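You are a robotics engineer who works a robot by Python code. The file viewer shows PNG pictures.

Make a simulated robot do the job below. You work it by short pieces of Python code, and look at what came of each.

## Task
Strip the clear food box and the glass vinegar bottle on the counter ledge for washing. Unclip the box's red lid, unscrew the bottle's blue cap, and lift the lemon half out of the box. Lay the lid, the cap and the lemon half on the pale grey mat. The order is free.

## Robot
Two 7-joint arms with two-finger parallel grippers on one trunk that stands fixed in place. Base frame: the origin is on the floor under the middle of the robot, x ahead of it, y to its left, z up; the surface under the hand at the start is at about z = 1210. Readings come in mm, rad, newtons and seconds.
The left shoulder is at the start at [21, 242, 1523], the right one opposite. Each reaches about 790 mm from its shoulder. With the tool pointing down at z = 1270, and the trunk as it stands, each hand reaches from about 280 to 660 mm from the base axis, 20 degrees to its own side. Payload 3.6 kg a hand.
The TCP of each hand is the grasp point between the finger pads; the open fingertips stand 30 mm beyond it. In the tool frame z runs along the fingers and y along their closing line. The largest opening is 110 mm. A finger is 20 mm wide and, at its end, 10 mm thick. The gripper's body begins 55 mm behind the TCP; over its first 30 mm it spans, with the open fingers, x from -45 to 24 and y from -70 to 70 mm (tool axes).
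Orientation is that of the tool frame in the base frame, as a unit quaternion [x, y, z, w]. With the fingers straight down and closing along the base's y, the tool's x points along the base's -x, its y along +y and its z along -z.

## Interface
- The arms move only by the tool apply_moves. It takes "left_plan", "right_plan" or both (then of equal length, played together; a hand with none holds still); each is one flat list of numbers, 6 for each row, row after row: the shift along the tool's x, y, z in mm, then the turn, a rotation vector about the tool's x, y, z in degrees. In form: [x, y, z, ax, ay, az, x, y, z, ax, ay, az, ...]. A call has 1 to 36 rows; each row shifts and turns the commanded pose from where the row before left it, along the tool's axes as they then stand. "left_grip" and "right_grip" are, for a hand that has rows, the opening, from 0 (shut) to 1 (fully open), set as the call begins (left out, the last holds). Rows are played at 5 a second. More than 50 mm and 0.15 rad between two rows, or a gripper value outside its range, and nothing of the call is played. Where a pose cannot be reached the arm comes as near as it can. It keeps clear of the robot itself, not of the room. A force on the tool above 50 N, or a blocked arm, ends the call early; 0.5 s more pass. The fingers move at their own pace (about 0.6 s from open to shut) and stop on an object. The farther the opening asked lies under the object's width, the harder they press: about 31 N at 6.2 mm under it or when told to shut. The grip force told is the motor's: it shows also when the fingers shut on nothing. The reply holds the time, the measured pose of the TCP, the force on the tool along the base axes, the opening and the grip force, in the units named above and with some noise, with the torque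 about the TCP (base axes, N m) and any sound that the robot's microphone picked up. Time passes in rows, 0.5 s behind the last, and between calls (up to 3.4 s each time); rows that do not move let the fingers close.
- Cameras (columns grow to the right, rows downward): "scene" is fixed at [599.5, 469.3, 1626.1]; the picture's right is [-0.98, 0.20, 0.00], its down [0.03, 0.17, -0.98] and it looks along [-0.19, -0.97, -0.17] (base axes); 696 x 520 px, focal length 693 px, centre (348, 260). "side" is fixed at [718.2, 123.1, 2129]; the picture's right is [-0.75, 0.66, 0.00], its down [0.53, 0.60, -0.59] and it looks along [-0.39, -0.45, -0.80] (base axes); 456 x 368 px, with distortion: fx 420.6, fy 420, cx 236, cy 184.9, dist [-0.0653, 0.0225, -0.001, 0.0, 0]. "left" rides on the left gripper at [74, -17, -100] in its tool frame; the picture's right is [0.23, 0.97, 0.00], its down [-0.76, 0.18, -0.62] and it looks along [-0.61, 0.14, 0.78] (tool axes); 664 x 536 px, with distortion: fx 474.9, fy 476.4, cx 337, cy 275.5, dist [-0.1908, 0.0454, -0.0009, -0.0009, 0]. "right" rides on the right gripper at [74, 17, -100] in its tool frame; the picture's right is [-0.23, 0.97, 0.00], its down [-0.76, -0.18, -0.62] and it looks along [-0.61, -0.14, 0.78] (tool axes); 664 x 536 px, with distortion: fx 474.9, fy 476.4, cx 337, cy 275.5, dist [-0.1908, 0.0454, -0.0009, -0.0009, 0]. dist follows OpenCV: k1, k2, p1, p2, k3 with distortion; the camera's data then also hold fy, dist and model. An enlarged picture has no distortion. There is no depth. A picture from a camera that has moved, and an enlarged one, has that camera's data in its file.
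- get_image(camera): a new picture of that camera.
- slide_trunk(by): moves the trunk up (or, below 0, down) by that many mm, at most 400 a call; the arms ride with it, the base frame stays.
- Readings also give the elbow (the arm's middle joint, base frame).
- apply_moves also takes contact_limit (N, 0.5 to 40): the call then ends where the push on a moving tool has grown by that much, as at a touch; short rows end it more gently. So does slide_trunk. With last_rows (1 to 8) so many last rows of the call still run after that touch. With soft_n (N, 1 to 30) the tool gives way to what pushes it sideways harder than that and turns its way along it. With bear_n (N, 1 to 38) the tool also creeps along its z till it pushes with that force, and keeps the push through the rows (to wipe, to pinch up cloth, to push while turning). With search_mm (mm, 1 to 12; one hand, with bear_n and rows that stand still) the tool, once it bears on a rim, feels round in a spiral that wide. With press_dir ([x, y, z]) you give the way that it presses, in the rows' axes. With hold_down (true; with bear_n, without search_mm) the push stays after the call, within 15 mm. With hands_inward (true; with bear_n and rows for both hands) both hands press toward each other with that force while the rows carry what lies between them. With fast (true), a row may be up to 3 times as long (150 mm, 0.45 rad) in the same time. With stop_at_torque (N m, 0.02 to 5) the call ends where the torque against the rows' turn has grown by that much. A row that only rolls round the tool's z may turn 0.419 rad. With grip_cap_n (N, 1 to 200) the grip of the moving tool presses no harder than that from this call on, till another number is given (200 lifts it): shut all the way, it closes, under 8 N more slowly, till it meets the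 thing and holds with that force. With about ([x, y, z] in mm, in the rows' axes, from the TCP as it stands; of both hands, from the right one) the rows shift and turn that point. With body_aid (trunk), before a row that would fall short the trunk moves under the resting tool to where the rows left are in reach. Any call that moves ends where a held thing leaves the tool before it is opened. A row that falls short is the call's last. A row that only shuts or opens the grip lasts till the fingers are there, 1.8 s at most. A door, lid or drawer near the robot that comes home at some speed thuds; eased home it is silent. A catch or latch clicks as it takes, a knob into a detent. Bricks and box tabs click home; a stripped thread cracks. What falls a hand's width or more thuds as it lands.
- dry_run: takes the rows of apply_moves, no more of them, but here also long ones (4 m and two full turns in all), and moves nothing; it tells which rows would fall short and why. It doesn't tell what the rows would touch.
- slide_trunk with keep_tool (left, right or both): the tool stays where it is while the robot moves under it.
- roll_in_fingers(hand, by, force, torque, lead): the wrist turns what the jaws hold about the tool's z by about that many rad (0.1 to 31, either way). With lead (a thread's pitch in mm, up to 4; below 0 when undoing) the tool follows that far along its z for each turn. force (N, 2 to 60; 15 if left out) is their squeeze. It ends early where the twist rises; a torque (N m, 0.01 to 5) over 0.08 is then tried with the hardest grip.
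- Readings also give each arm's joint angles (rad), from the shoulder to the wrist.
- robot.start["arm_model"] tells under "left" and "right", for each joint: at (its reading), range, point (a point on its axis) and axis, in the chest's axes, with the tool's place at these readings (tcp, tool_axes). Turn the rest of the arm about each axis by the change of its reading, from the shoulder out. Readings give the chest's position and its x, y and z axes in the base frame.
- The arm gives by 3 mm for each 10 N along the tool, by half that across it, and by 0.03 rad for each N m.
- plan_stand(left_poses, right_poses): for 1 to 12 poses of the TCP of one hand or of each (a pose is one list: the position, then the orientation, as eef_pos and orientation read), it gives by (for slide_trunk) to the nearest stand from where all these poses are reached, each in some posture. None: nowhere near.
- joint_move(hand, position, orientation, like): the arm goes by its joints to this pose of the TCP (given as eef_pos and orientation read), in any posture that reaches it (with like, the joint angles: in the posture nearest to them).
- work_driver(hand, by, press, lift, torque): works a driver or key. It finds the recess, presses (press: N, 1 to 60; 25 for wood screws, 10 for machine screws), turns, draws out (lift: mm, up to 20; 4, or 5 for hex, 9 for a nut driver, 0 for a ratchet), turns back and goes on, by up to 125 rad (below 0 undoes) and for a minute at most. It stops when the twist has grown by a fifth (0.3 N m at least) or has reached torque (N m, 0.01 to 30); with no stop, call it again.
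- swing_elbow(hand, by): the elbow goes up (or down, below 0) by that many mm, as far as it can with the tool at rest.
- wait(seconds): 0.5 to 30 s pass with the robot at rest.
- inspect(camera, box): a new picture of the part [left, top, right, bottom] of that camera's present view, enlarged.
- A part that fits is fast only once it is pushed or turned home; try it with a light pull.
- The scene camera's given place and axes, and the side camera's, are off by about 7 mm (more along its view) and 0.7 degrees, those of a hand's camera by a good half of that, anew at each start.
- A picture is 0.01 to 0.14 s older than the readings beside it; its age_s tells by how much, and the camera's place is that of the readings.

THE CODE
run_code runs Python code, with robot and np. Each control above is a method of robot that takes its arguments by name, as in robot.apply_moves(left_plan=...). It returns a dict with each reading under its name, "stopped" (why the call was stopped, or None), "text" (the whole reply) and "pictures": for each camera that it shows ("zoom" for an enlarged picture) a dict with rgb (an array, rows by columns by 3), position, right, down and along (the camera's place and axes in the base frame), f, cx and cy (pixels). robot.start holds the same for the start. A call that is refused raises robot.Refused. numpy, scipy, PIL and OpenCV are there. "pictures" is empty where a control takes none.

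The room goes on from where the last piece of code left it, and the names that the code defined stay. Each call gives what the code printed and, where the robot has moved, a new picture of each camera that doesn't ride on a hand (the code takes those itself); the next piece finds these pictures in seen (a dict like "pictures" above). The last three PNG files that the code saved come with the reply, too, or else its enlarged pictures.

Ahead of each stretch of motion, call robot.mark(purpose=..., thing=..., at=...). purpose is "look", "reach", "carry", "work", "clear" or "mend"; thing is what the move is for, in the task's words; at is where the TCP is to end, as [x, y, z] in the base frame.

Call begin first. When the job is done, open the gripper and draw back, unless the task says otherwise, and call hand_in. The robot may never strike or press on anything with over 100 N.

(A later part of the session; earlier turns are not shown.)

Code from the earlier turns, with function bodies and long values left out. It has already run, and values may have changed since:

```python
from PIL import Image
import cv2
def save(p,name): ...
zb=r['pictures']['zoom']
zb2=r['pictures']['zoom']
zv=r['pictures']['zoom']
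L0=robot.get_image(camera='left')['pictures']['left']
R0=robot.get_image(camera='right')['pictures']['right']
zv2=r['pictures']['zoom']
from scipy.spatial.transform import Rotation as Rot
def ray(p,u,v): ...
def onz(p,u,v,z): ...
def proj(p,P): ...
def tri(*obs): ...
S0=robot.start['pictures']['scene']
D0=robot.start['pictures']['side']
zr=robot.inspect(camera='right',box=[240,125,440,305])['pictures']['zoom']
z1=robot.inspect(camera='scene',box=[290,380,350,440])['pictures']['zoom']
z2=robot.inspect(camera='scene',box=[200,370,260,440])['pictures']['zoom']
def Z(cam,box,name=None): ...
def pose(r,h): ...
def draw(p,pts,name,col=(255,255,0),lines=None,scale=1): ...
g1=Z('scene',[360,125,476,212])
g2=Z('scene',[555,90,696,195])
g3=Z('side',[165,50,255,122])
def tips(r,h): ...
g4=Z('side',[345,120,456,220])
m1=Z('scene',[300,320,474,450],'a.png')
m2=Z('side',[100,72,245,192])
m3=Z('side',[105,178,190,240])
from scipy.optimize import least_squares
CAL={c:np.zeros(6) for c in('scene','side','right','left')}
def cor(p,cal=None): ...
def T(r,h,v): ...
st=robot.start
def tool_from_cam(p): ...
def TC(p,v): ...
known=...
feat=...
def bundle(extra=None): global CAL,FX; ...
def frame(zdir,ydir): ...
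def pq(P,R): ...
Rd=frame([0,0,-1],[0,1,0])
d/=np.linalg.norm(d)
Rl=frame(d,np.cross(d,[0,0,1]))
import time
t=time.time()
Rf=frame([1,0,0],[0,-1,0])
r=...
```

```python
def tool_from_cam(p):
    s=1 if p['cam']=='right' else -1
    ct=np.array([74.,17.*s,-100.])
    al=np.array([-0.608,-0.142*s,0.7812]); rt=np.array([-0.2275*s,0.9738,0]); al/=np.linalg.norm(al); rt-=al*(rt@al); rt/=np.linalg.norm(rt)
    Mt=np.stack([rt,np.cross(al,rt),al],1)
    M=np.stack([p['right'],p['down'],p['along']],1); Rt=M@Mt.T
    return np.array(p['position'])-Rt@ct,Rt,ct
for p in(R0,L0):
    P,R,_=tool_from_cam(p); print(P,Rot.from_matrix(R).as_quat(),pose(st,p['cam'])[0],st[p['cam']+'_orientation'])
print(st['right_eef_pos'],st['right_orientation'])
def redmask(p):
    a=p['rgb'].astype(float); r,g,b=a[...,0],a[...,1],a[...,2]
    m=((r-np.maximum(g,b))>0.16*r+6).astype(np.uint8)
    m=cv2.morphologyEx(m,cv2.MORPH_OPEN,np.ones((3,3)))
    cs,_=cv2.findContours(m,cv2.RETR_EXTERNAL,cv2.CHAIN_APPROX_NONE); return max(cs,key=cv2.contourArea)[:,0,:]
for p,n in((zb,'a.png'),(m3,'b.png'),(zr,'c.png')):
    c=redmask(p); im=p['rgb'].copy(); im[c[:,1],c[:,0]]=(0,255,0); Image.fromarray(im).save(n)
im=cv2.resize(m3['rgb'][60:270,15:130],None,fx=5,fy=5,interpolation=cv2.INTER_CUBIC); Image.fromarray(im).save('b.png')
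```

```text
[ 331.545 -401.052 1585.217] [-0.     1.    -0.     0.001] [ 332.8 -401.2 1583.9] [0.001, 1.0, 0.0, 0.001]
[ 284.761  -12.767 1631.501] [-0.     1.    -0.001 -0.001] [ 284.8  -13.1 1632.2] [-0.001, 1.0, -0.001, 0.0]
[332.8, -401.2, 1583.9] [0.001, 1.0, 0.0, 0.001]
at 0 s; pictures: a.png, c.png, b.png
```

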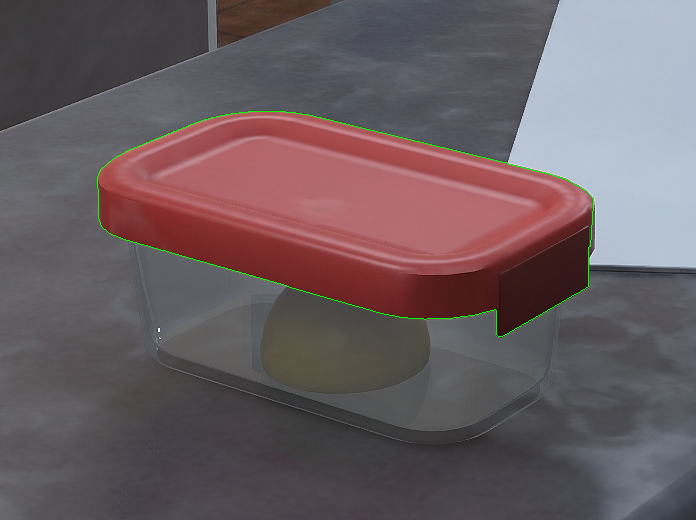

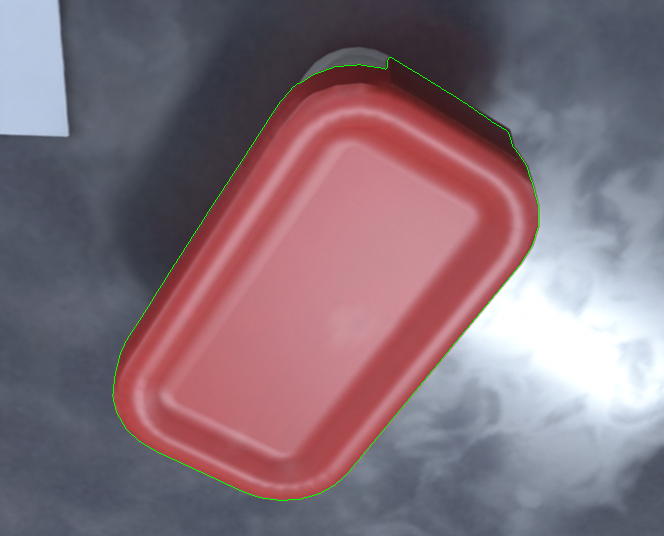

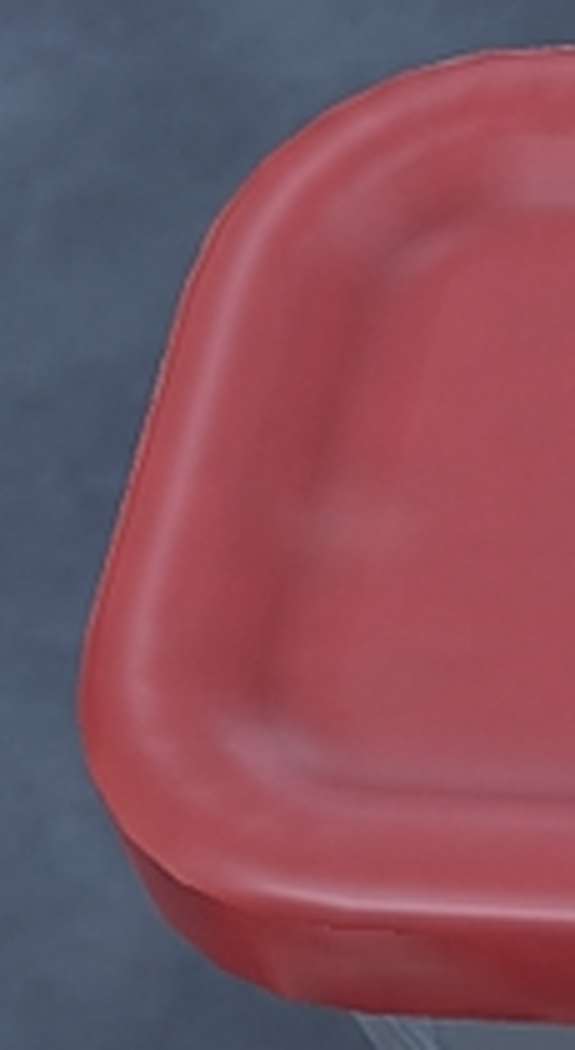

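```python
known=known[:10]
for v,u,w in(((9.7,-55,30),345,451),((-9.7,-55,30),391,540),((9.7,55,30),1028,313),((-9.7,55,30),1029,420)): known.append((R0,TC(R0,v),u/2,w/2,.35))
for v,u,w in(((9.7,-55,30),289,281),((-9.7,-55,30),288,393),((9.7,55,30),1006,427),((-9.7,55,30),960,520)): known.append((L0,TC(L0,v),u/2,w/2,.35))
bundle()
def rrect(a,b,r,z,n=8):
    pts=[]
    for k,(sx,sy) in enumerate(((1,1),(-1,1),(-1,-1),(1,-1))):
        for t in np.linspace(0,np.pi/2,n)+k*np.pi/2:
            pts.append([sx*(a-r)+r*np.cos(t),sy*(b-r)+r*np.sin(t),z])
    return np.array(pts+[pts[0]])
def place(pts,cx,cy,th):
    return np.atleast_2d(pts)@Rot.from_euler('z',th).as_matrix().T+[cx,cy,0]
def sd(poly,pts):
    return np.array([-cv2.pointPolygonTest(poly,(float(u),float(v)),True) for u,v in pts])
def hull(q): return cv2.convexHull(q.astype(np.float32))
def tabpts(a,t,w,z0,z1,s=-1): return np.array([[s*(a+dx),y,z] for dx in(t-2,t) for y in(-w,w) for z in(z0,z1)])
views=[(cor(p),redmask(p)[::6]+0.5) for p in(zb,m3,zr)]
def lidres(x,views):
    cx,cy,th,a,b,r,z0,z1_,zt,t,w,tz0,tz1=x; out=[]
    pts=place(np.vstack([rrect(a,b,r,z0),rrect(a,b,r,z1_),rrect(a-3,b-3,r-3,zt)]),cx,cy,th)
    tp=place(tabpts(a,t,w,tz0,tz1),cx,cy,th)
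    for q,c in views:
        mm=np.linalg.norm(q['position']-[cx,cy,z0])/q['f']
        out+=list((np.minimum(sd(hull(proj(q,pts)),c),sd(hull(proj(q,tp)),c))+0.5)*mm)
    out+=[(zt-z1_-2)*2,(tz1-1272.3)*3]
    return np.array(out)
x0=[508,-439,np.radians(-45),75,46,22,1257,1273,1275,2.5,24.5,1250.5,1272]
s=least_squares(lidres,x0,args=(views,),loss='soft_l1',f_scale=.4,diff_step=None,x_scale=[1,1,.01]+[1]*10,jac=lambda x,views:np.array([(lidres(x+e,views)-lidres(x-e,views))/(2*e.sum()) for e in np.diag([.1,.1,.002]+[.1]*10)]).T)
LID=s.x; print(LID,np.degrees(LID[2]),np.std(s.fun))
cx,cy,th,a,b,r,zs0,zs1,zt,t,w,tz0,tz1=LID
def tabloop(s): return place(np.array([[s*(a+t),-w,tz0],[s*(a+t),w,tz0],[s*(a+t),w,tz1],[s*(a+t),-w,tz1],[s*(a+t),-w,tz0]]),cx,cy,th)
lines=[place(rrect(a,b,r,zs0),cx,cy,th),place(rrect(a,b,r,zs1),cx,cy,th),tabloop(-1),tabloop(1)]
draw(cor(zb),None,'a.png',lines=lines,scale=2);draw(cor(m3),None,'b.png',lines=lines,scale=3);draw(cor(zr),None,'c.png',lines=lines,scale=2)
```

```text
cost 16.333221707757126 106 max 1.777344747063075 89
scene [ 0.7  3.2 -7.7] [ 0.13  0.37 -0.25]
side [-3.9  7.  -2.8] [-0.07 -0.07  0.17]
right [-2.  -3.3 -1.7] [-0.11  0.23 -0.1 ]
left [ 3.1 -0.3  5.9] [-0.09  0.05  0.21]
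mA [ 227.  -465.1 1211.9]
mB [ 127.6 -831.1 1211.8]
mC [ 358.2 -893.7 1211.9]
mD [ 457.4 -527.7 1211.9]
tbp [ 472.5 -369.1 1251.2]
tbm [ 437.7 -403.5 1250.3]
ttm [ 437.6 -404.  1272.5]
cap [ 685.1 -190.8 1445.6]
[ 514.904 -446.777   -0.784   84.602   48.79    29.763 1260.283 1275.138 1277.604   -0.224   24.47  1250.276 1272.318] -44.92786156341475 0.42432329051025514
at 0 s; pictures: a.png, b.png, c.png
```

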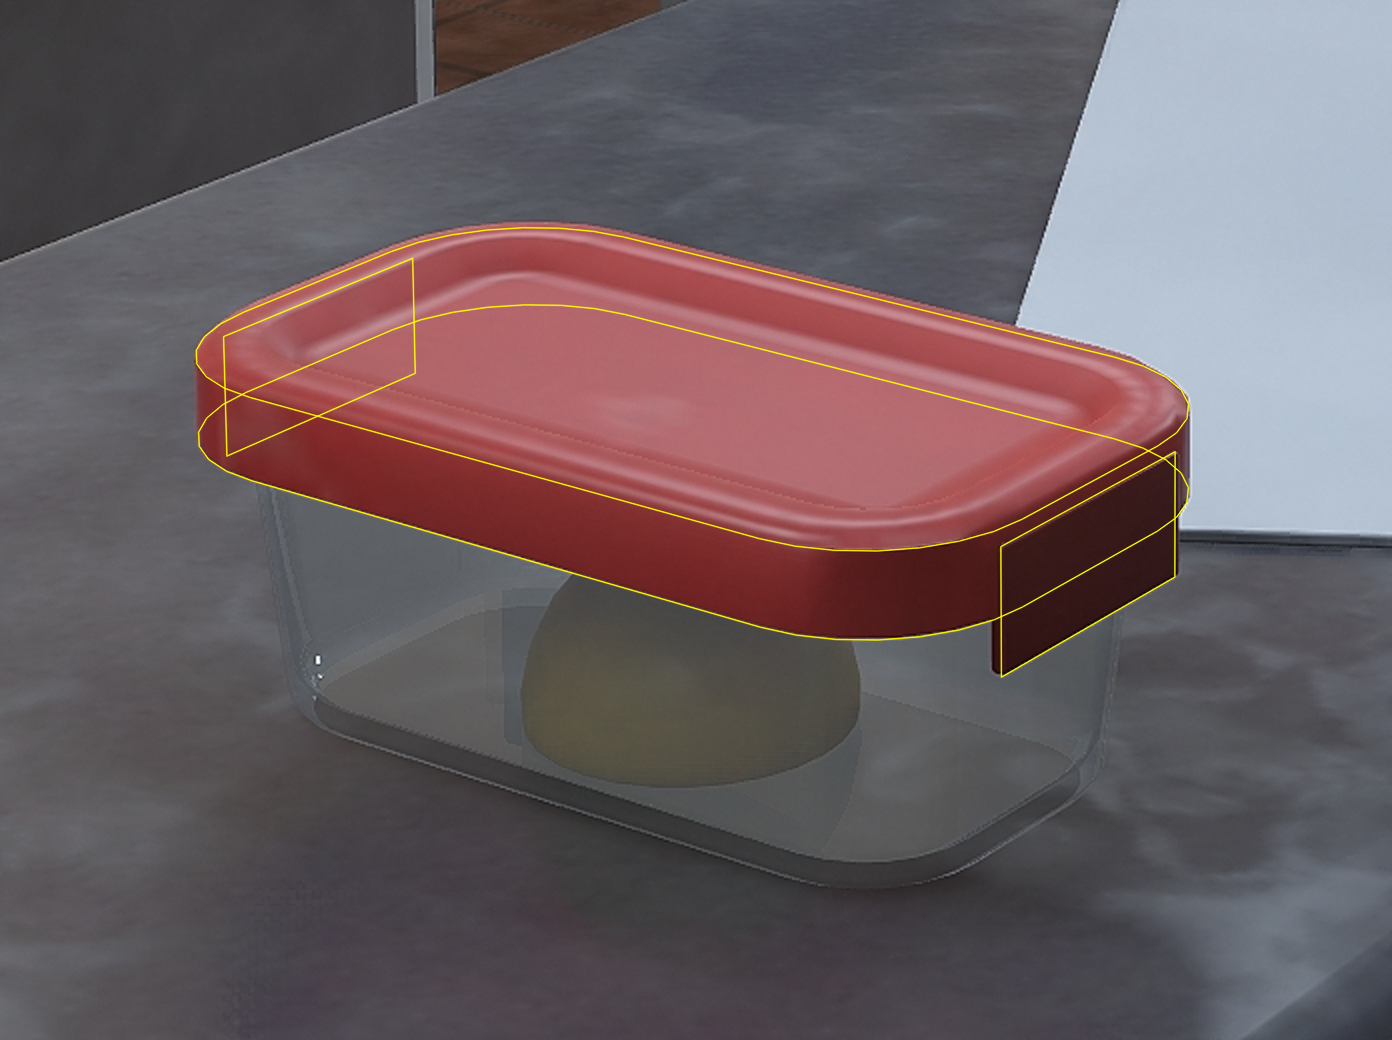

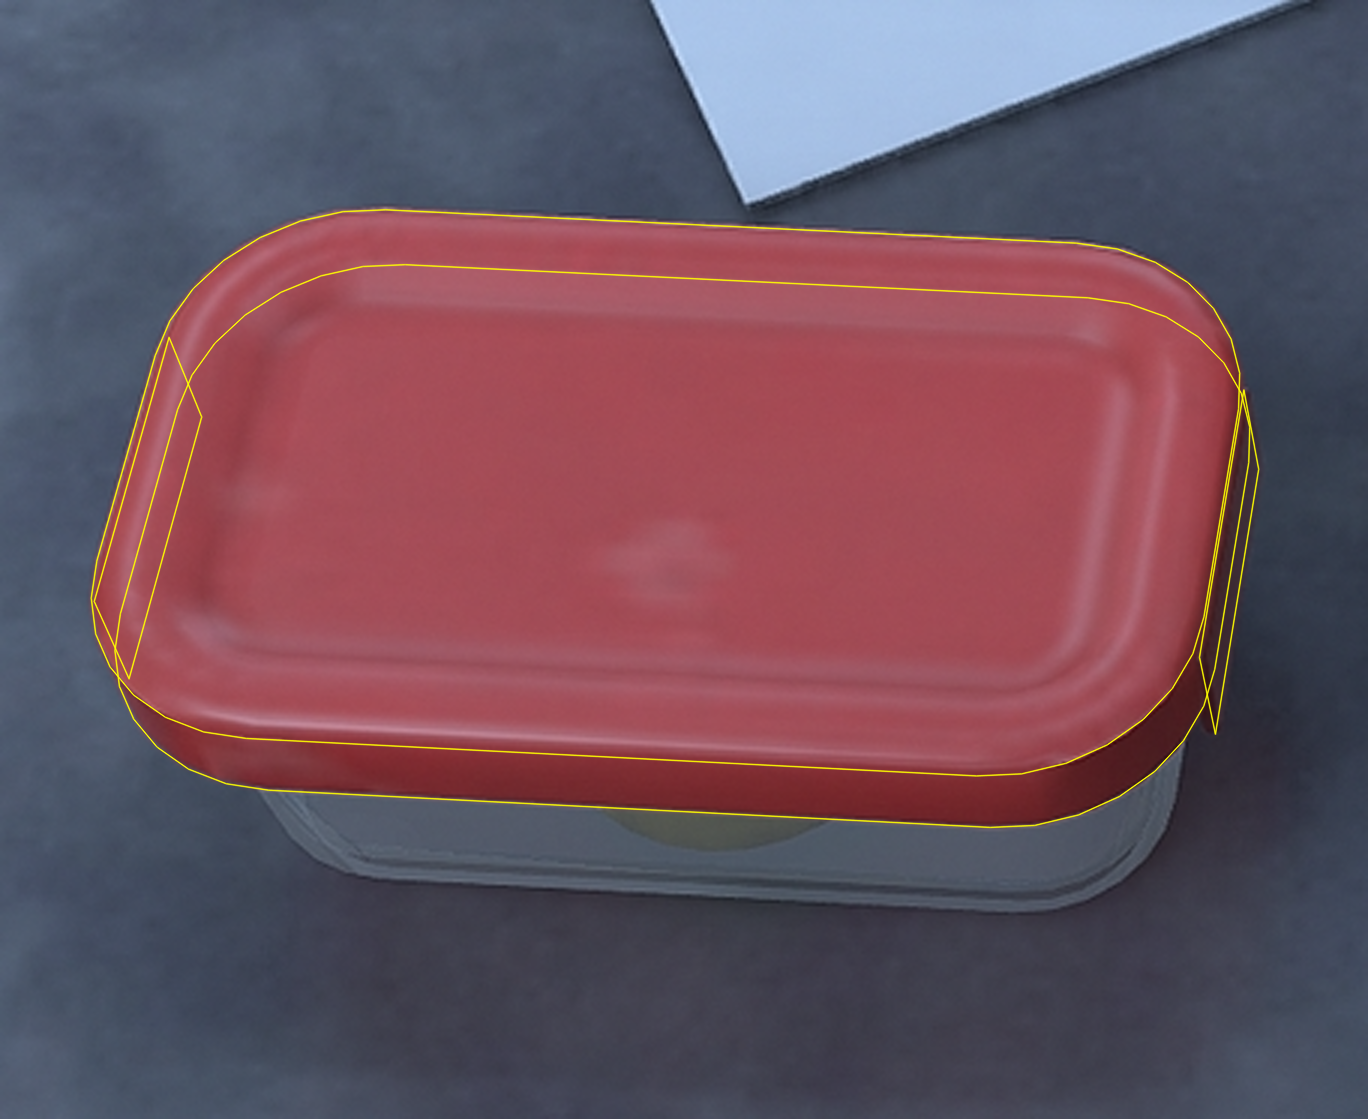

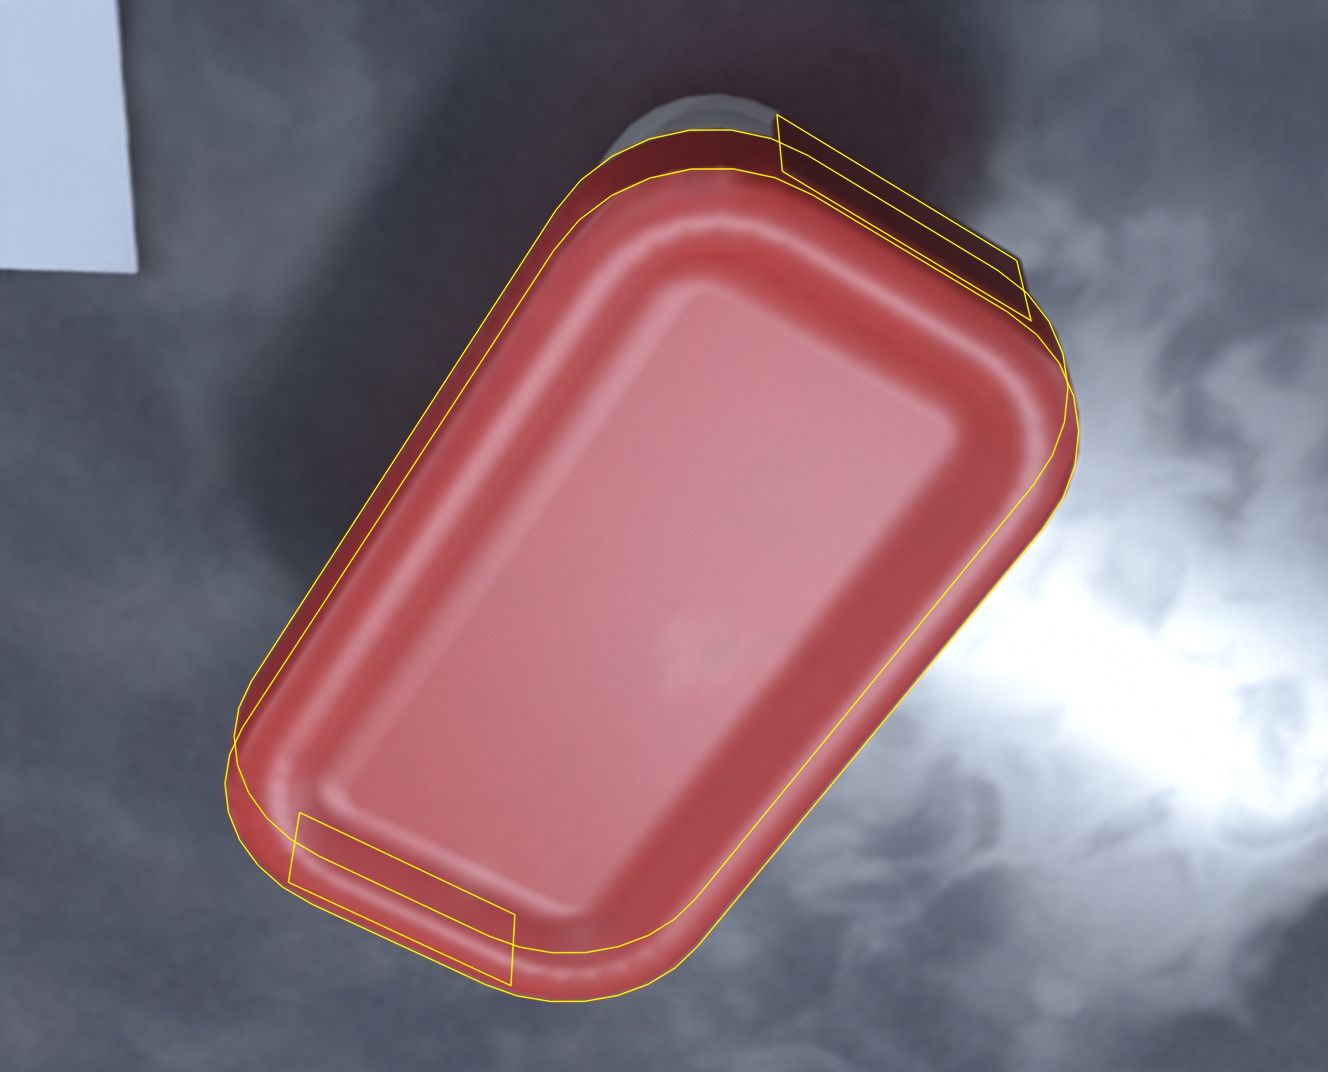

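```python
BC=np.array([cx,cy,0]); U=np.array([np.cos(th),np.sin(th),0]); V=np.array([-np.sin(th),np.cos(th),0]); ZU=np.array([0,0,1.])
def tobox(P): P=np.array(P)-BC; return np.array([P@U,P@V,P[2]])
def B(u,v,z): return BC+u*U+v*V+z*ZU
ZT=1209.5
print('bottom outline scene'); 
for u,v in((305,718),(340,740),(560,808),(790,878),(860,887),(930,877),(1000,845),(1085,800),(1103,772)): print(tobox(onz(cor(zb),u/2,v/2,ZT+1)))
print('bottom outline side')
for u,v in((300,845),(370,877),(700,897),(1030,912),(1130,870),(1180,780)): print(tobox(onz(cor(m3),u/3,v/3,ZT+1)))
print('lemon', [tobox(onz(cor(zb),u/2,v/2,1213)) for u,v in((522,710),(860,712),(690,787))], tobox(onz(cor(m3),715/3,850/3,1213)))
print('ledge near edge',[onz(cor(D0),u,v,ZT) for u,v in((222,86),(214,200),(196,360))])
print('ledge near edge outer',[onz(cor(D0),u,v,ZT-10) for u,v in((215,200),(198,360))])
print('ledge far edge',[onz(cor(D0),u,v,ZT) for u,v in((96,82),(5,312))])
print('tubs',[onz(cor(D0),u,v,ZT) for u,v in((68,364),)], onz(cor(L0),250,356,ZT))
def circ(c,r,z): return np.array([[c[0]+r*np.cos(t),c[1]+r*np.sin(t),z] for t in np.linspace(0,2*np.pi,40)])
BT=FX['cap'].copy()
bl=[circ(BT,16.5,1444),circ(BT,16.5,1425),circ(BT,35,1330),circ(BT,35,1213),circ(BT,35,1280)]
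draw(cor(zv),None,'a.png',lines=bl,scale=2);draw(cor(zv2),None,'b.png',lines=bl,scale=2)
lines=[place(rrect(73,38,20,1211),cx,cy,th),place(rrect(77,42,22,1255),cx,cy,th),circ(B(0,0,0),30,1213)]
draw(cor(zb),None,'c.png',lines=lines,scale=2)
```

```text
bottom outline scene
[  59.379   32.674 1210.5  ]
[  48.154   35.99  1210.5  ]
[  -0.805   35.422 1210.5  ]
[ -49.029   34.547 1210.5  ]
[ -60.485   30.771 1210.5  ]
[ -67.721   21.511 1210.5  ]
[ -70.182    5.586 1210.5  ]
[ -71.879  -16.242 1210.5  ]
[ -68.047  -26.912 1210.5  ]
bottom outline side
[  65.31    29.519 1210.5  ]
[  52.975   34.642 1210.5  ]
[   0.232   35.149 1210.5  ]
[ -52.14    34.757 1210.5  ]
[ -66.735   26.254 1210.5  ]
[ -72.268    9.338 1210.5  ]
lemon [array([  26.642,   13.364, 1213.   ]), array([ -22.345,  -18.708, 1213.   ]), array([ -17.136,   21.142, 1213.   ])] [  -1.252   27.964 1213.   ]
ledge near edge [array([  46.408, -717.25 , 1209.5  ]), array([ 356.38 , -384.267, 1209.5  ]), array([ 644.65 ,  -96.404, 1209.5  ])]
ledge near edge outer [array([ 350.352, -388.057, 1199.5  ]), array([ 640.577,  -96.036, 1199.5  ])]
ledge far edge [array([  347.452, -1016.151,  1209.5  ]), array([ 908.408, -461.013, 1209.5  ])]
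tubs [array([ 853.47 , -265.927, 1209.5  ])] [ 810.648  -32.572 1209.5  ]
at 0 s; pictures: a.png, b.png, c.png
```

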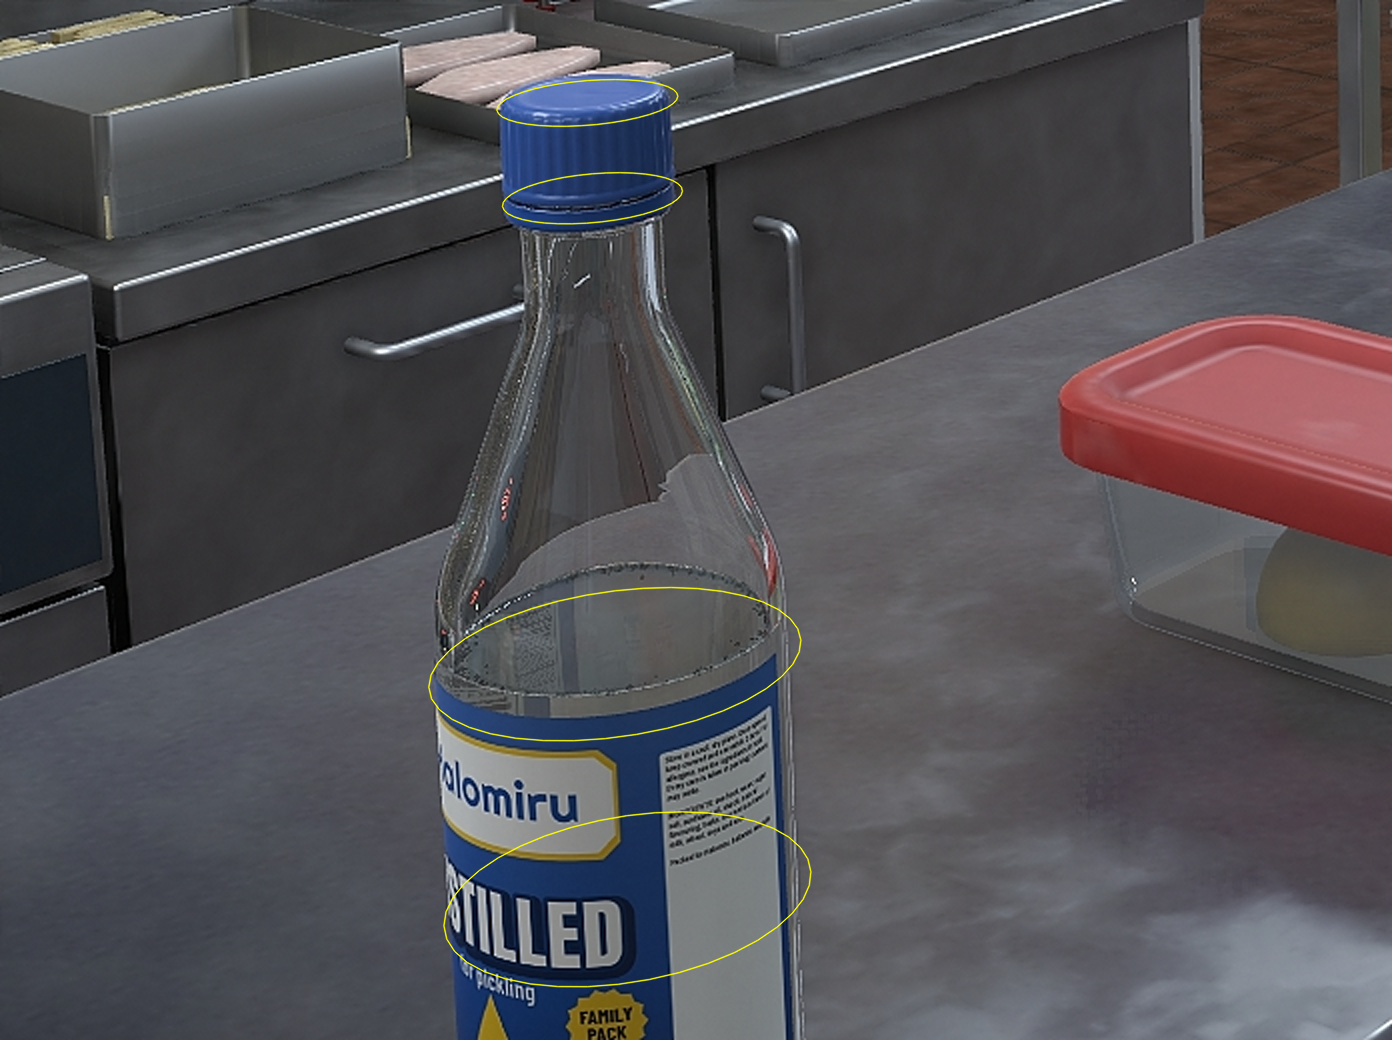

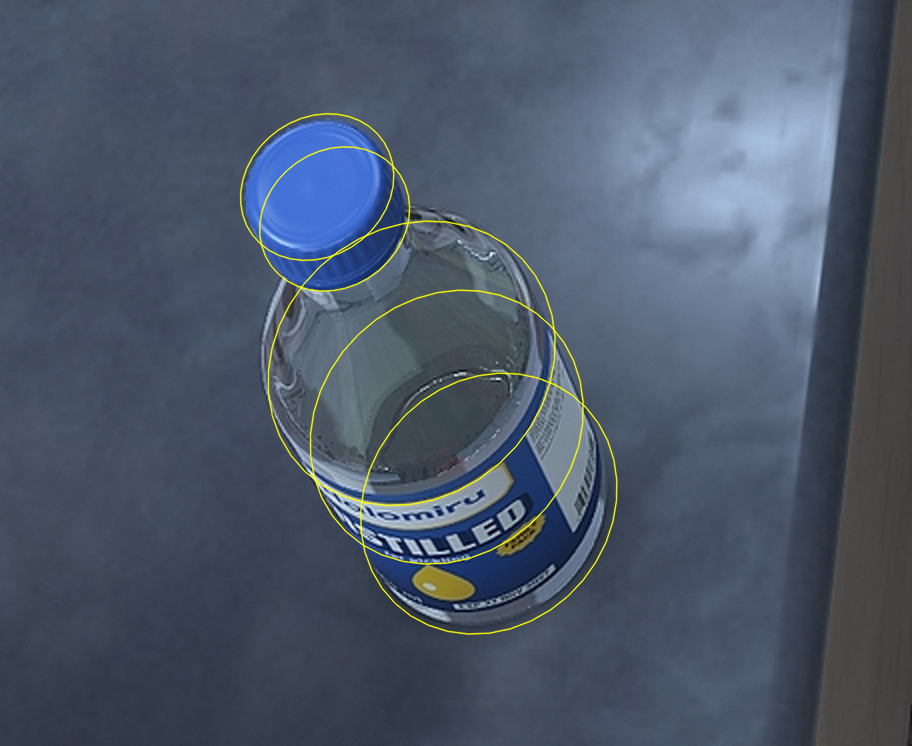

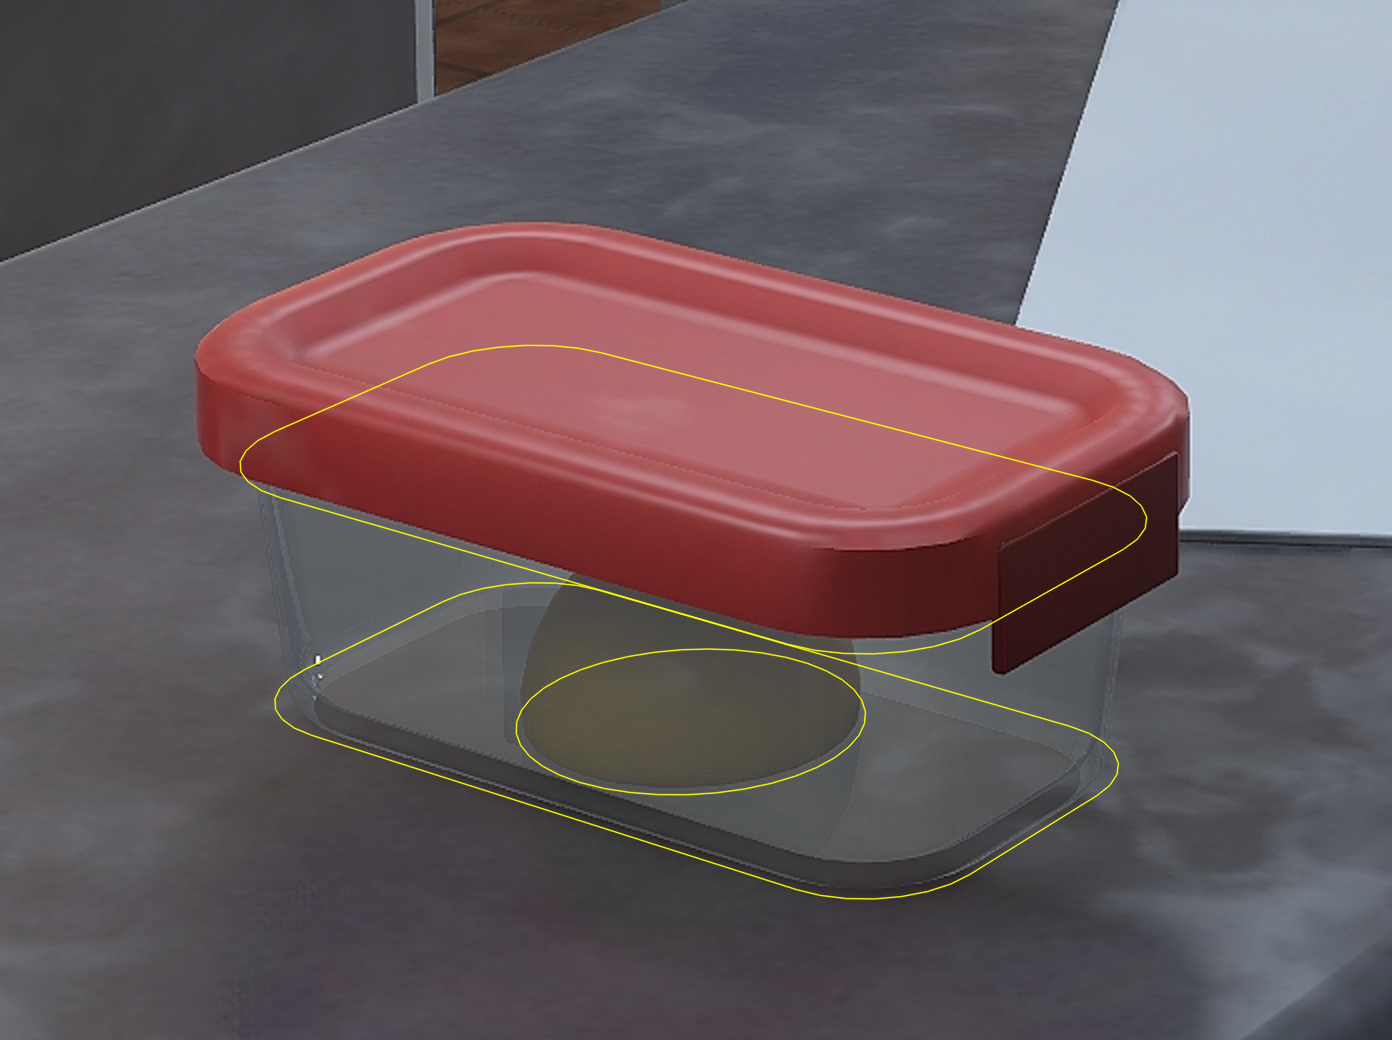

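```python
BT=np.array([685.6,-191.0,1446.])
h1=Z('scene',[365,40,525,160]); P,R=pose(st,'right')
draw(cor(h1),[P+R@np.array(v) for v in((74,17,-100),(100,17,-100),(74,17,-130),(74,17,-80),(0,0,-190),(-45,0,-55),(24,55,-55),(0,0,-135))],'a.png',scale=2)
print('case top',tri((cor(S0),269,265),(cor(D0),35,44)), onz(cor(S0),493,291,1330))
from scipy.spatial.transform import Slerp
from scipy.interpolate import CubicSpline, PchipInterpolator
def rows_from(P0,R0_,poses):
    out=[]; P,R=np.array(P0,float),R0_
    for Pn,Rn in poses:
        out+=list(R.T@(np.array(Pn)-P))+list(np.degrees(Rot.from_matrix(R.T@Rn).as_rotvec())); P,R=np.array(Pn,float),Rn
    return [float(x) for x in out]
def Rz(deg): return Rot.from_euler('z',deg,degrees=True).as_matrix()
def down(yaw): # tool down, tool x along base direction yaw
    x=np.array([np.cos(np.radians(yaw)),np.sin(np.radians(yaw)),0]); z=-ZU; return np.stack([x,np.cross(z,x),z],1)
def level(yaw,pitch): # tool along yaw, pitched down, camera below
    c,s_=np.cos(np.radians(pitch)),np.sin(np.radians(pitch)); hdir=np.array([np.cos(np.radians(yaw)),np.sin(np.radians(yaw)),0])
    z=c*hdir-s_*ZU; x=-s_*hdir-c*ZU; return np.stack([x,np.cross(z,x),z],1)
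CMD={h:pose(st,h) for h in('left','right')}
def dry(h,poses):
    r=robot.dry_run(**{h+'_plan':rows_from(*CMD[h],poses)}); return r['text']
off=np.array([0,0,150.])
print('R a',dry('right',[(B(0,0,1280)+off,down(135))]+[(B(-30,0,1285)+off,down(135+k)) for k in(60,120,180)]))
print('R b',dry('right',[(B(0,0,1280)+off,down(135))]+[(B(-30,0,1285)+off,down(135-k)) for k in(60,120,180)]))
print('L tab',dry('left',[(B(-170,0,1270)+off,level(-45,12)),(B(-137,0,1254)+off,level(-45,12)),(B(-107,0,1254)+off,level(-45,12))]))
d=np.array([685.6-21,-191-242,0.]); d/=np.linalg.norm(d); yb=np.degrees(np.arctan2(d[1],d[0]))
print('L bottle',dry('left',[(np.array([685.6,-191,1318])-k*d+off,level(yb,5)) for k in(100,30,25,20,15,10,5,0)]))
```

```text
case top (array([  451.603, -1174.324,  1325.091]), [3.4, 3.4]) [  48.211 -778.298 1330.   ]
R a right hand would fall short: row 1, 2 (row 1: joint 1, 7 at its end (1 is at the shoulder); short by 112.0 mm and 0.349 rad; another posture of the arm reaches the last pose; with body_aid the robot looks for a place from which the rows are in reach)
R b right hand would fall short: row 1, 2, 3, 4 (row 1: joint 1, 7 at its end (1 is at the shoulder); short by 112.0 mm and 0.349 rad; another posture of the arm reaches the last pose; with body_aid the robot looks for a place from which the rows are in reach)
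L tab left hand would fall short: row 1, 2, 3 (row 1: joint 2, 5 at its end (1 is at the shoulder); short by 45.0 mm and 0.175 rad; no clear posture reaches the last pose from here; with body_aid the robot looks for a place from which the rows are in reach)
L bottle left hand would fall short: row 1, 2, 3, 4, 5, 6, 7, 8 (row 1: joint 5 at its end (1 is at the shoulder); short by 55.0 mm and 0.227 rad; the last pose is in reach with the trunk moved by -50.0 mm; with body_aid the robot looks for a place from which the rows are in reach)
at 0 s; pictures: scene, side, a.png
```

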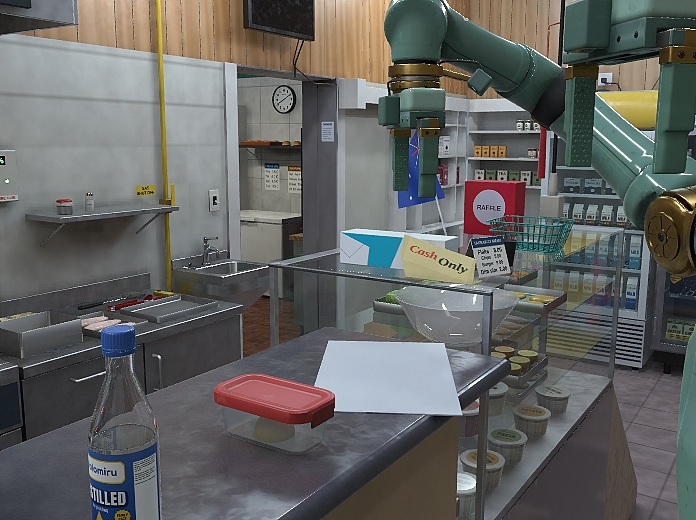

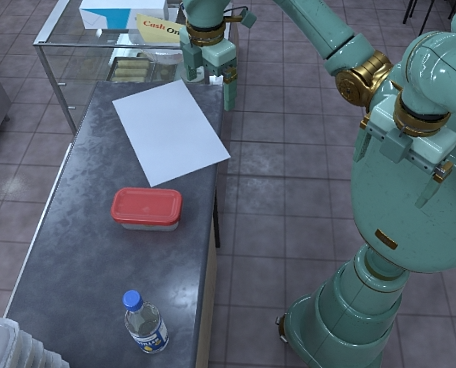

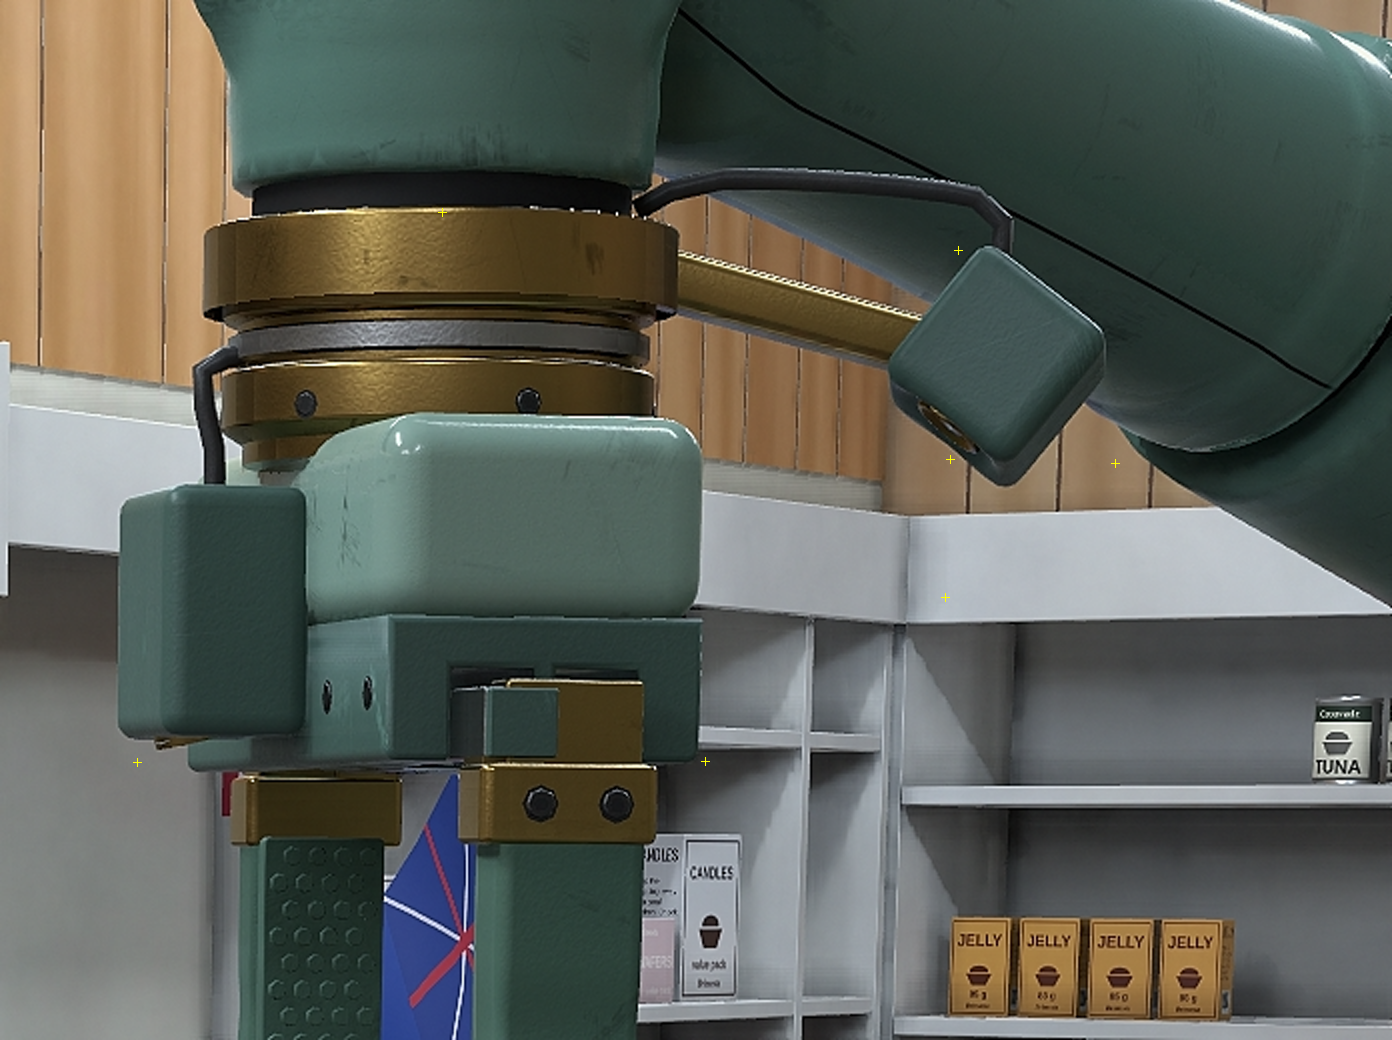

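```python
AM=robot.start['arm_model']
def rotm(ax,a):
    x,y,z=ax; c,s_=np.cos(a),np.sin(a); C=1-c
    return np.array([[c+x*x*C,x*y*C-z*s_,x*z*C+y*s_],[y*x*C+z*s_,c+y*y*C,y*z*C-x*s_],[z*x*C-y*s_,z*y*C+x*s_,c+z*z*C]])
AMn={h:dict(at=np.array(m['at']),rng=np.array(m['range']),pt=np.array(m['point']),ax=np.array(m['axis'])/np.linalg.norm(m['axis'],axis=1)[:,None],tcp=np.array(m['tcp']),Rt=np.array(m['tool_axes']).T) for h,m in AM.items()}
CH=[np.array(st['chest position']),np.array(st['chest axes']).T]
def fk(h,q,dz=0):
    m=AMn[h]; R=CH[1].copy(); t=CH[0]+[0,0,dz]; pts=[];axs=[]
    for i in range(7):
        pts.append(R@m['pt'][i]+t); axs.append(R@m['ax'][i])
        Ri=rotm(m['ax'][i],q[i]-m['at'][i]); t=t+R@(m['pt'][i]-Ri@m['pt'][i]); R=R@Ri
    return R@m['tcp']+t,R@m['Rt'],np.array(pts),np.array(axs)
def ik(h,P,R,q0,dz=0,it=80,mar=0.03):
    q=np.array(q0,float); rg=AMn[h]['rng']
    for k in range(it):
        p,r,pts,axs=fk(h,q,dz); e=np.r_[(P-p)/300,Rot.from_matrix(R@r.T).as_rotvec()]
        if np.linalg.norm(e)<1e-4: break
        J=np.vstack([np.cross(axs,p-pts).T/300,axs.T]); free=np.ones(7)
        for _ in range(3):
            Jf=J*free; dq=Jf.T@np.linalg.solve(Jf@Jf.T+1e-3*np.eye(6),e)
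            bad=((q<=rg[:,0]+mar)&(dq<0))|((q>=rg[:,1]-mar)&(dq>0))
            if not bad.any(): break
            free[bad]=0
        dq*=min(1,.4/(np.abs(dq).max()+1e-9)); q=np.clip(q+dq,rg[:,0]+mar,rg[:,1]-mar)
    return q,np.linalg.norm(e)
rng_=np.random.default_rng(0)
def sols(h,P,R,dz,n=60):
    rg=AMn[h]['rng']; out=[]
    for i in range(n):
        q,e=ik(h,P,R,rng_.uniform(rg[:,0],rg[:,1]),dz)
        if e<2e-3 and all(np.abs(q-o).max()>.45 for o in out): out.append(q)
    return sorted(out,key=lambda q:(q[5]>0,fk(h,q,dz)[2][3][2]))
def show(h,P,R,dz,n=60):
    for q in sols(h,P,R,dz,n):
        pts=fk(h,q,dz)[2]; rg=AMn[h]['rng']; print('  ',q.round(2),'elbow',pts[3].round(0),'margin',round(min((q-rg[:,0]).min(),(rg[:,1]-q).min()),2))
for h in('left','right'):
    q=np.array(st[h+'_joint angles']); print(fk(h,q)[0],fk(h,q)[2][[1,3,5]])
    for e in(0.035,.1,.2,.3,.4,.6):
        q[3]=e; pts=fk(h,q)[2]; print(e,np.linalg.norm(pts[5]-pts[1]).round(1),end='; ')
    print()
print('R lid 135');show('right',B(0,0,1275),down(135),-150)
print('L tab');show('left',B(-137,0,1254),level(-45,12),-150)
print('L bottle');show('left',np.array([685.6,-191,1318])-15*d,level(yb,5),-150)
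```

```text
[ 285.635  -12.275 1632.525] [[  22.501  241.9   1522.968]
 [ 248.121  262.691 1739.44 ]
 [ 285.698  -11.983 1822.528]]
0.035 600.9; 0.1 602.1; 0.2 602.8; 0.3 601.9; 0.4 599.6; 0.6 590.4; 
[ 333.281 -399.983 1584.878] [[  22.501 -241.5   1522.971]
 [  76.611 -502.261 1688.12 ]
 [ 333.261 -400.248 1774.883]]
0.035 601.0; 0.1 602.2; 0.2 602.9; 0.3 602.0; 0.4 599.7; 0.6 590.5; 
R lid 135
   [ 1.36  0.81 -0.77  1.11  2.37 -2.83  2.17] elbow [ 252. -453. 1343.] margin 0.03
   [ 1.44 -0.04  0.96  1.11  0.05 -2.75  1.06] elbow [ 335. -253. 1348.] margin 0.11
   [ 1.55 -0.1   1.19  1.11 -0.43 -2.44  0.76] elbow [ 336. -237. 1377.] margin 0.3
   [ 1.84  0.91 -1.73  1.11  2.41 -2.1   1.69] elbow [ 229. -471. 1425.] margin 0.46
   [-0.95  2.35  0.71  1.11  2.65 -1.72  1.41] elbow [ 226. -449. 1489.] margin 0.2
   [ 2.   -0.09  2.02  1.11 -1.61 -1.72  0.43] elbow [ 313. -241. 1490.] margin 0.31
   [ 2.21  0.77 -2.48  1.11  2.68 -1.7   1.38] elbow [ 227. -446. 1494.] margin 0.08
   [ 2.22  0.11  2.54  1.11 -2.29 -1.44  0.57] elbow [ 283. -292. 1541.] margin 0.03
   [ 1.42 -0.03  0.92  1.11  0.77  2.83  1.75] elbow [ 334. -256. 1343.] margin 0.03
   [ 1.7   0.92 -1.46  1.11 -2.4   2.25 -2.97] elbow [ 233. -471. 1403.] margin 0.03
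   [ 1.71 -0.14  1.48  1.11  0.75  2.14  2.21] elbow [ 332. -227. 1418.] margin 0.26
   [-1.09  2.28  1.01  1.11 -1.81  1.88 -2.81] elbow [ 226. -463. 1462.] margin 0.07
   [ 2.06  0.86 -2.14  1.11 -1.81  1.88 -2.81] elbow [ 226. -463. 1462.] margin 0.2
   [-0.87  2.45  0.45  1.11 -1.27  1.59 -2.81] elbow [ 230. -430. 1513.] margin 0.11
   [2.16 0.03 2.37 1.11 0.2  1.51 2.76] elbow [ 293. -272. 1528.] margin 0.2
L tab
L bottle
   [ 1.25 -0.37 -0.81  0.63  0.14 -0.4   0.72] elbow [ 297.  109. 1302.] margin 0.03
   [ 1.42 -0.28 -1.36  0.63  0.16 -0.39  1.32] elbow [ 312.  127. 1335.] margin 0.12
   [ 1.7  -0.34 -2.19  0.63  0.15 -0.36  2.27] elbow [ 309.  115. 1393.] margin 0.06
at 0 s; pictures: none, as the robot has not moved
```

```python
def hd(yaw): return np.array([np.cos(np.radians(yaw)),np.sin(np.radians(yaw)),0])
for dz in(-95,-130):
    off=np.array([0,0,-dz]); print('=== dz',dz)
    W=np.array([508,-392,0.])
    seq=[(np.array([420,-425,1420])+off,down(250)),(B(0,0,1340)+off,down(315)),(B(0,0,1280)+off,down(315)),(W+[0,-25,1285]+off,down(390)),(W+[0,0,1280]+off,down(468)),(W+[0,0,1280]+off,down(380)),(W+[0,0,1280]+off,down(288)),(B(0,0,1280)+off,down(315)),(B(0,0,1340)+off,down(315)),
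      (np.array([280,-700,1300])+off,down(270)),(np.array([280,-700,1245])+off,down(270)),(np.array([280,-700,1330])+off,down(270)),(B(0,0,1330)+off,down(225)),(B(0,0,1246)+off,down(225)),(B(0,0,1330)+off,down(225)),(np.array([378,-573,1245])+off,down(225)),(np.array([500,-330,1480])+off,down(250)),(np.array([560,-270,1485])+off,down(270)),(np.array([560,-270,1445])+off,down(270)),(np.array([570,-262,1445])+off,down(270)),(np.array([580,-255,1445])+off,down(270))]
    print('R',dry('right',seq))
    Rl=level(-72,22); tab=W-83.4*hd(-72)+[0,0,1250]
    print('L sols'); show('left',tab-Rl[:,2]*26,Rl,dz,40)
    print('L tab',dry('left',[(tab-Rl[:,2]*k+off,Rl) for k in(110,60,26)]))
```

```text
=== dz -95
R right hand would fall short: row 18, 19, 20, 21 (row 18: joint 2 at its end (1 is at the shoulder); short by 57.0 mm and 0.244 rad; another posture of the arm reaches the last pose; with body_aid the robot looks for a place from which the rows are in reach)
L sols
   [ 0.91 -0.37 -0.88  1.05  1.09 -0.86 -0.14] elbow [ 256.  108. 1268.] margin 0.03
   [ 1.26 -0.23 -1.46  1.05  1.32 -0.45  0.13] elbow [ 307.  144. 1340.] margin 0.18
   [ 1.62 -0.28 -2.01  1.05  0.92 -0.03  0.94] elbow [ 315.  129. 1428.] margin 0.12
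   [ 1.63 -0.29 -2.03  1.05  0.41 -0.02  1.47] elbow [ 314.  128. 1430.] margin 0.11
   [ 1.65 -0.3  -2.07  1.05 -0.87 -0.03  2.79] elbow [ 313.  126. 1435.] margin 0.1
   [ 1.71 -0.34 -2.17  1.05 -1.31 -0.11 -2.88] elbow [ 309.  116. 1451.] margin 0.07
   [ 0.91 -0.37 -0.88  1.05 -2.5   0.86  2.55] elbow [ 256.  108. 1268.] margin 0.03
   [ 1.46 -0.23 -1.76  1.05 -1.86  0.22 -2.97] elbow [ 317.  142. 1388.] margin 0.03
   [ 1.63 -0.29 -2.03  1.05 -2.83  0.02 -1.59] elbow [ 314.  128. 1431.] margin 0.03
   [ 1.64 -0.29 -2.05  1.05  2.81  0.02 -0.92] elbow [ 314.  127. 1433.] margin 0.05
L tab every row is in reach
=== dz -130
R right hand would fall short: row 18, 19, 20, 21 (row 18: joint 2 at its end (1 is at the shoulder); short by 79.0 mm and 0.314 rad; the last pose is in reach with the trunk moved by 50.0 mm; with body_aid the robot looks for a place from which the rows are in reach)
L sols
   [ 1.22 -0.24 -1.27  1.09  1.27 -0.64  0.13] elbow [ 303.  140. 1297.] margin 0.16
   [ 1.74 -0.29 -2.06  1.09 -0.15 -0.01  2.14] elbow [ 312.  128. 1428.] margin 0.11
   [ 1.76 -0.3  -2.09  1.09 -1.32 -0.02 -2.93] elbow [ 311.  126. 1432.] margin 0.07
   [ 0.98 -0.36 -0.89  1.09 -2.52  0.91  2.62] elbow [ 268.  110. 1249.] margin 0.04
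   [ 1.74 -0.29 -2.06  1.09 -2.83  0.01 -1.47] elbow [ 312.  128. 1428.] margin 0.03
   [ 1.87 -0.37 -2.26  1.09  1.67  0.17  0.46] elbow [ 299.  109. 1456.] margin 0.03
L tab every row is in reach
at 0 s; pictures: scene, side
```

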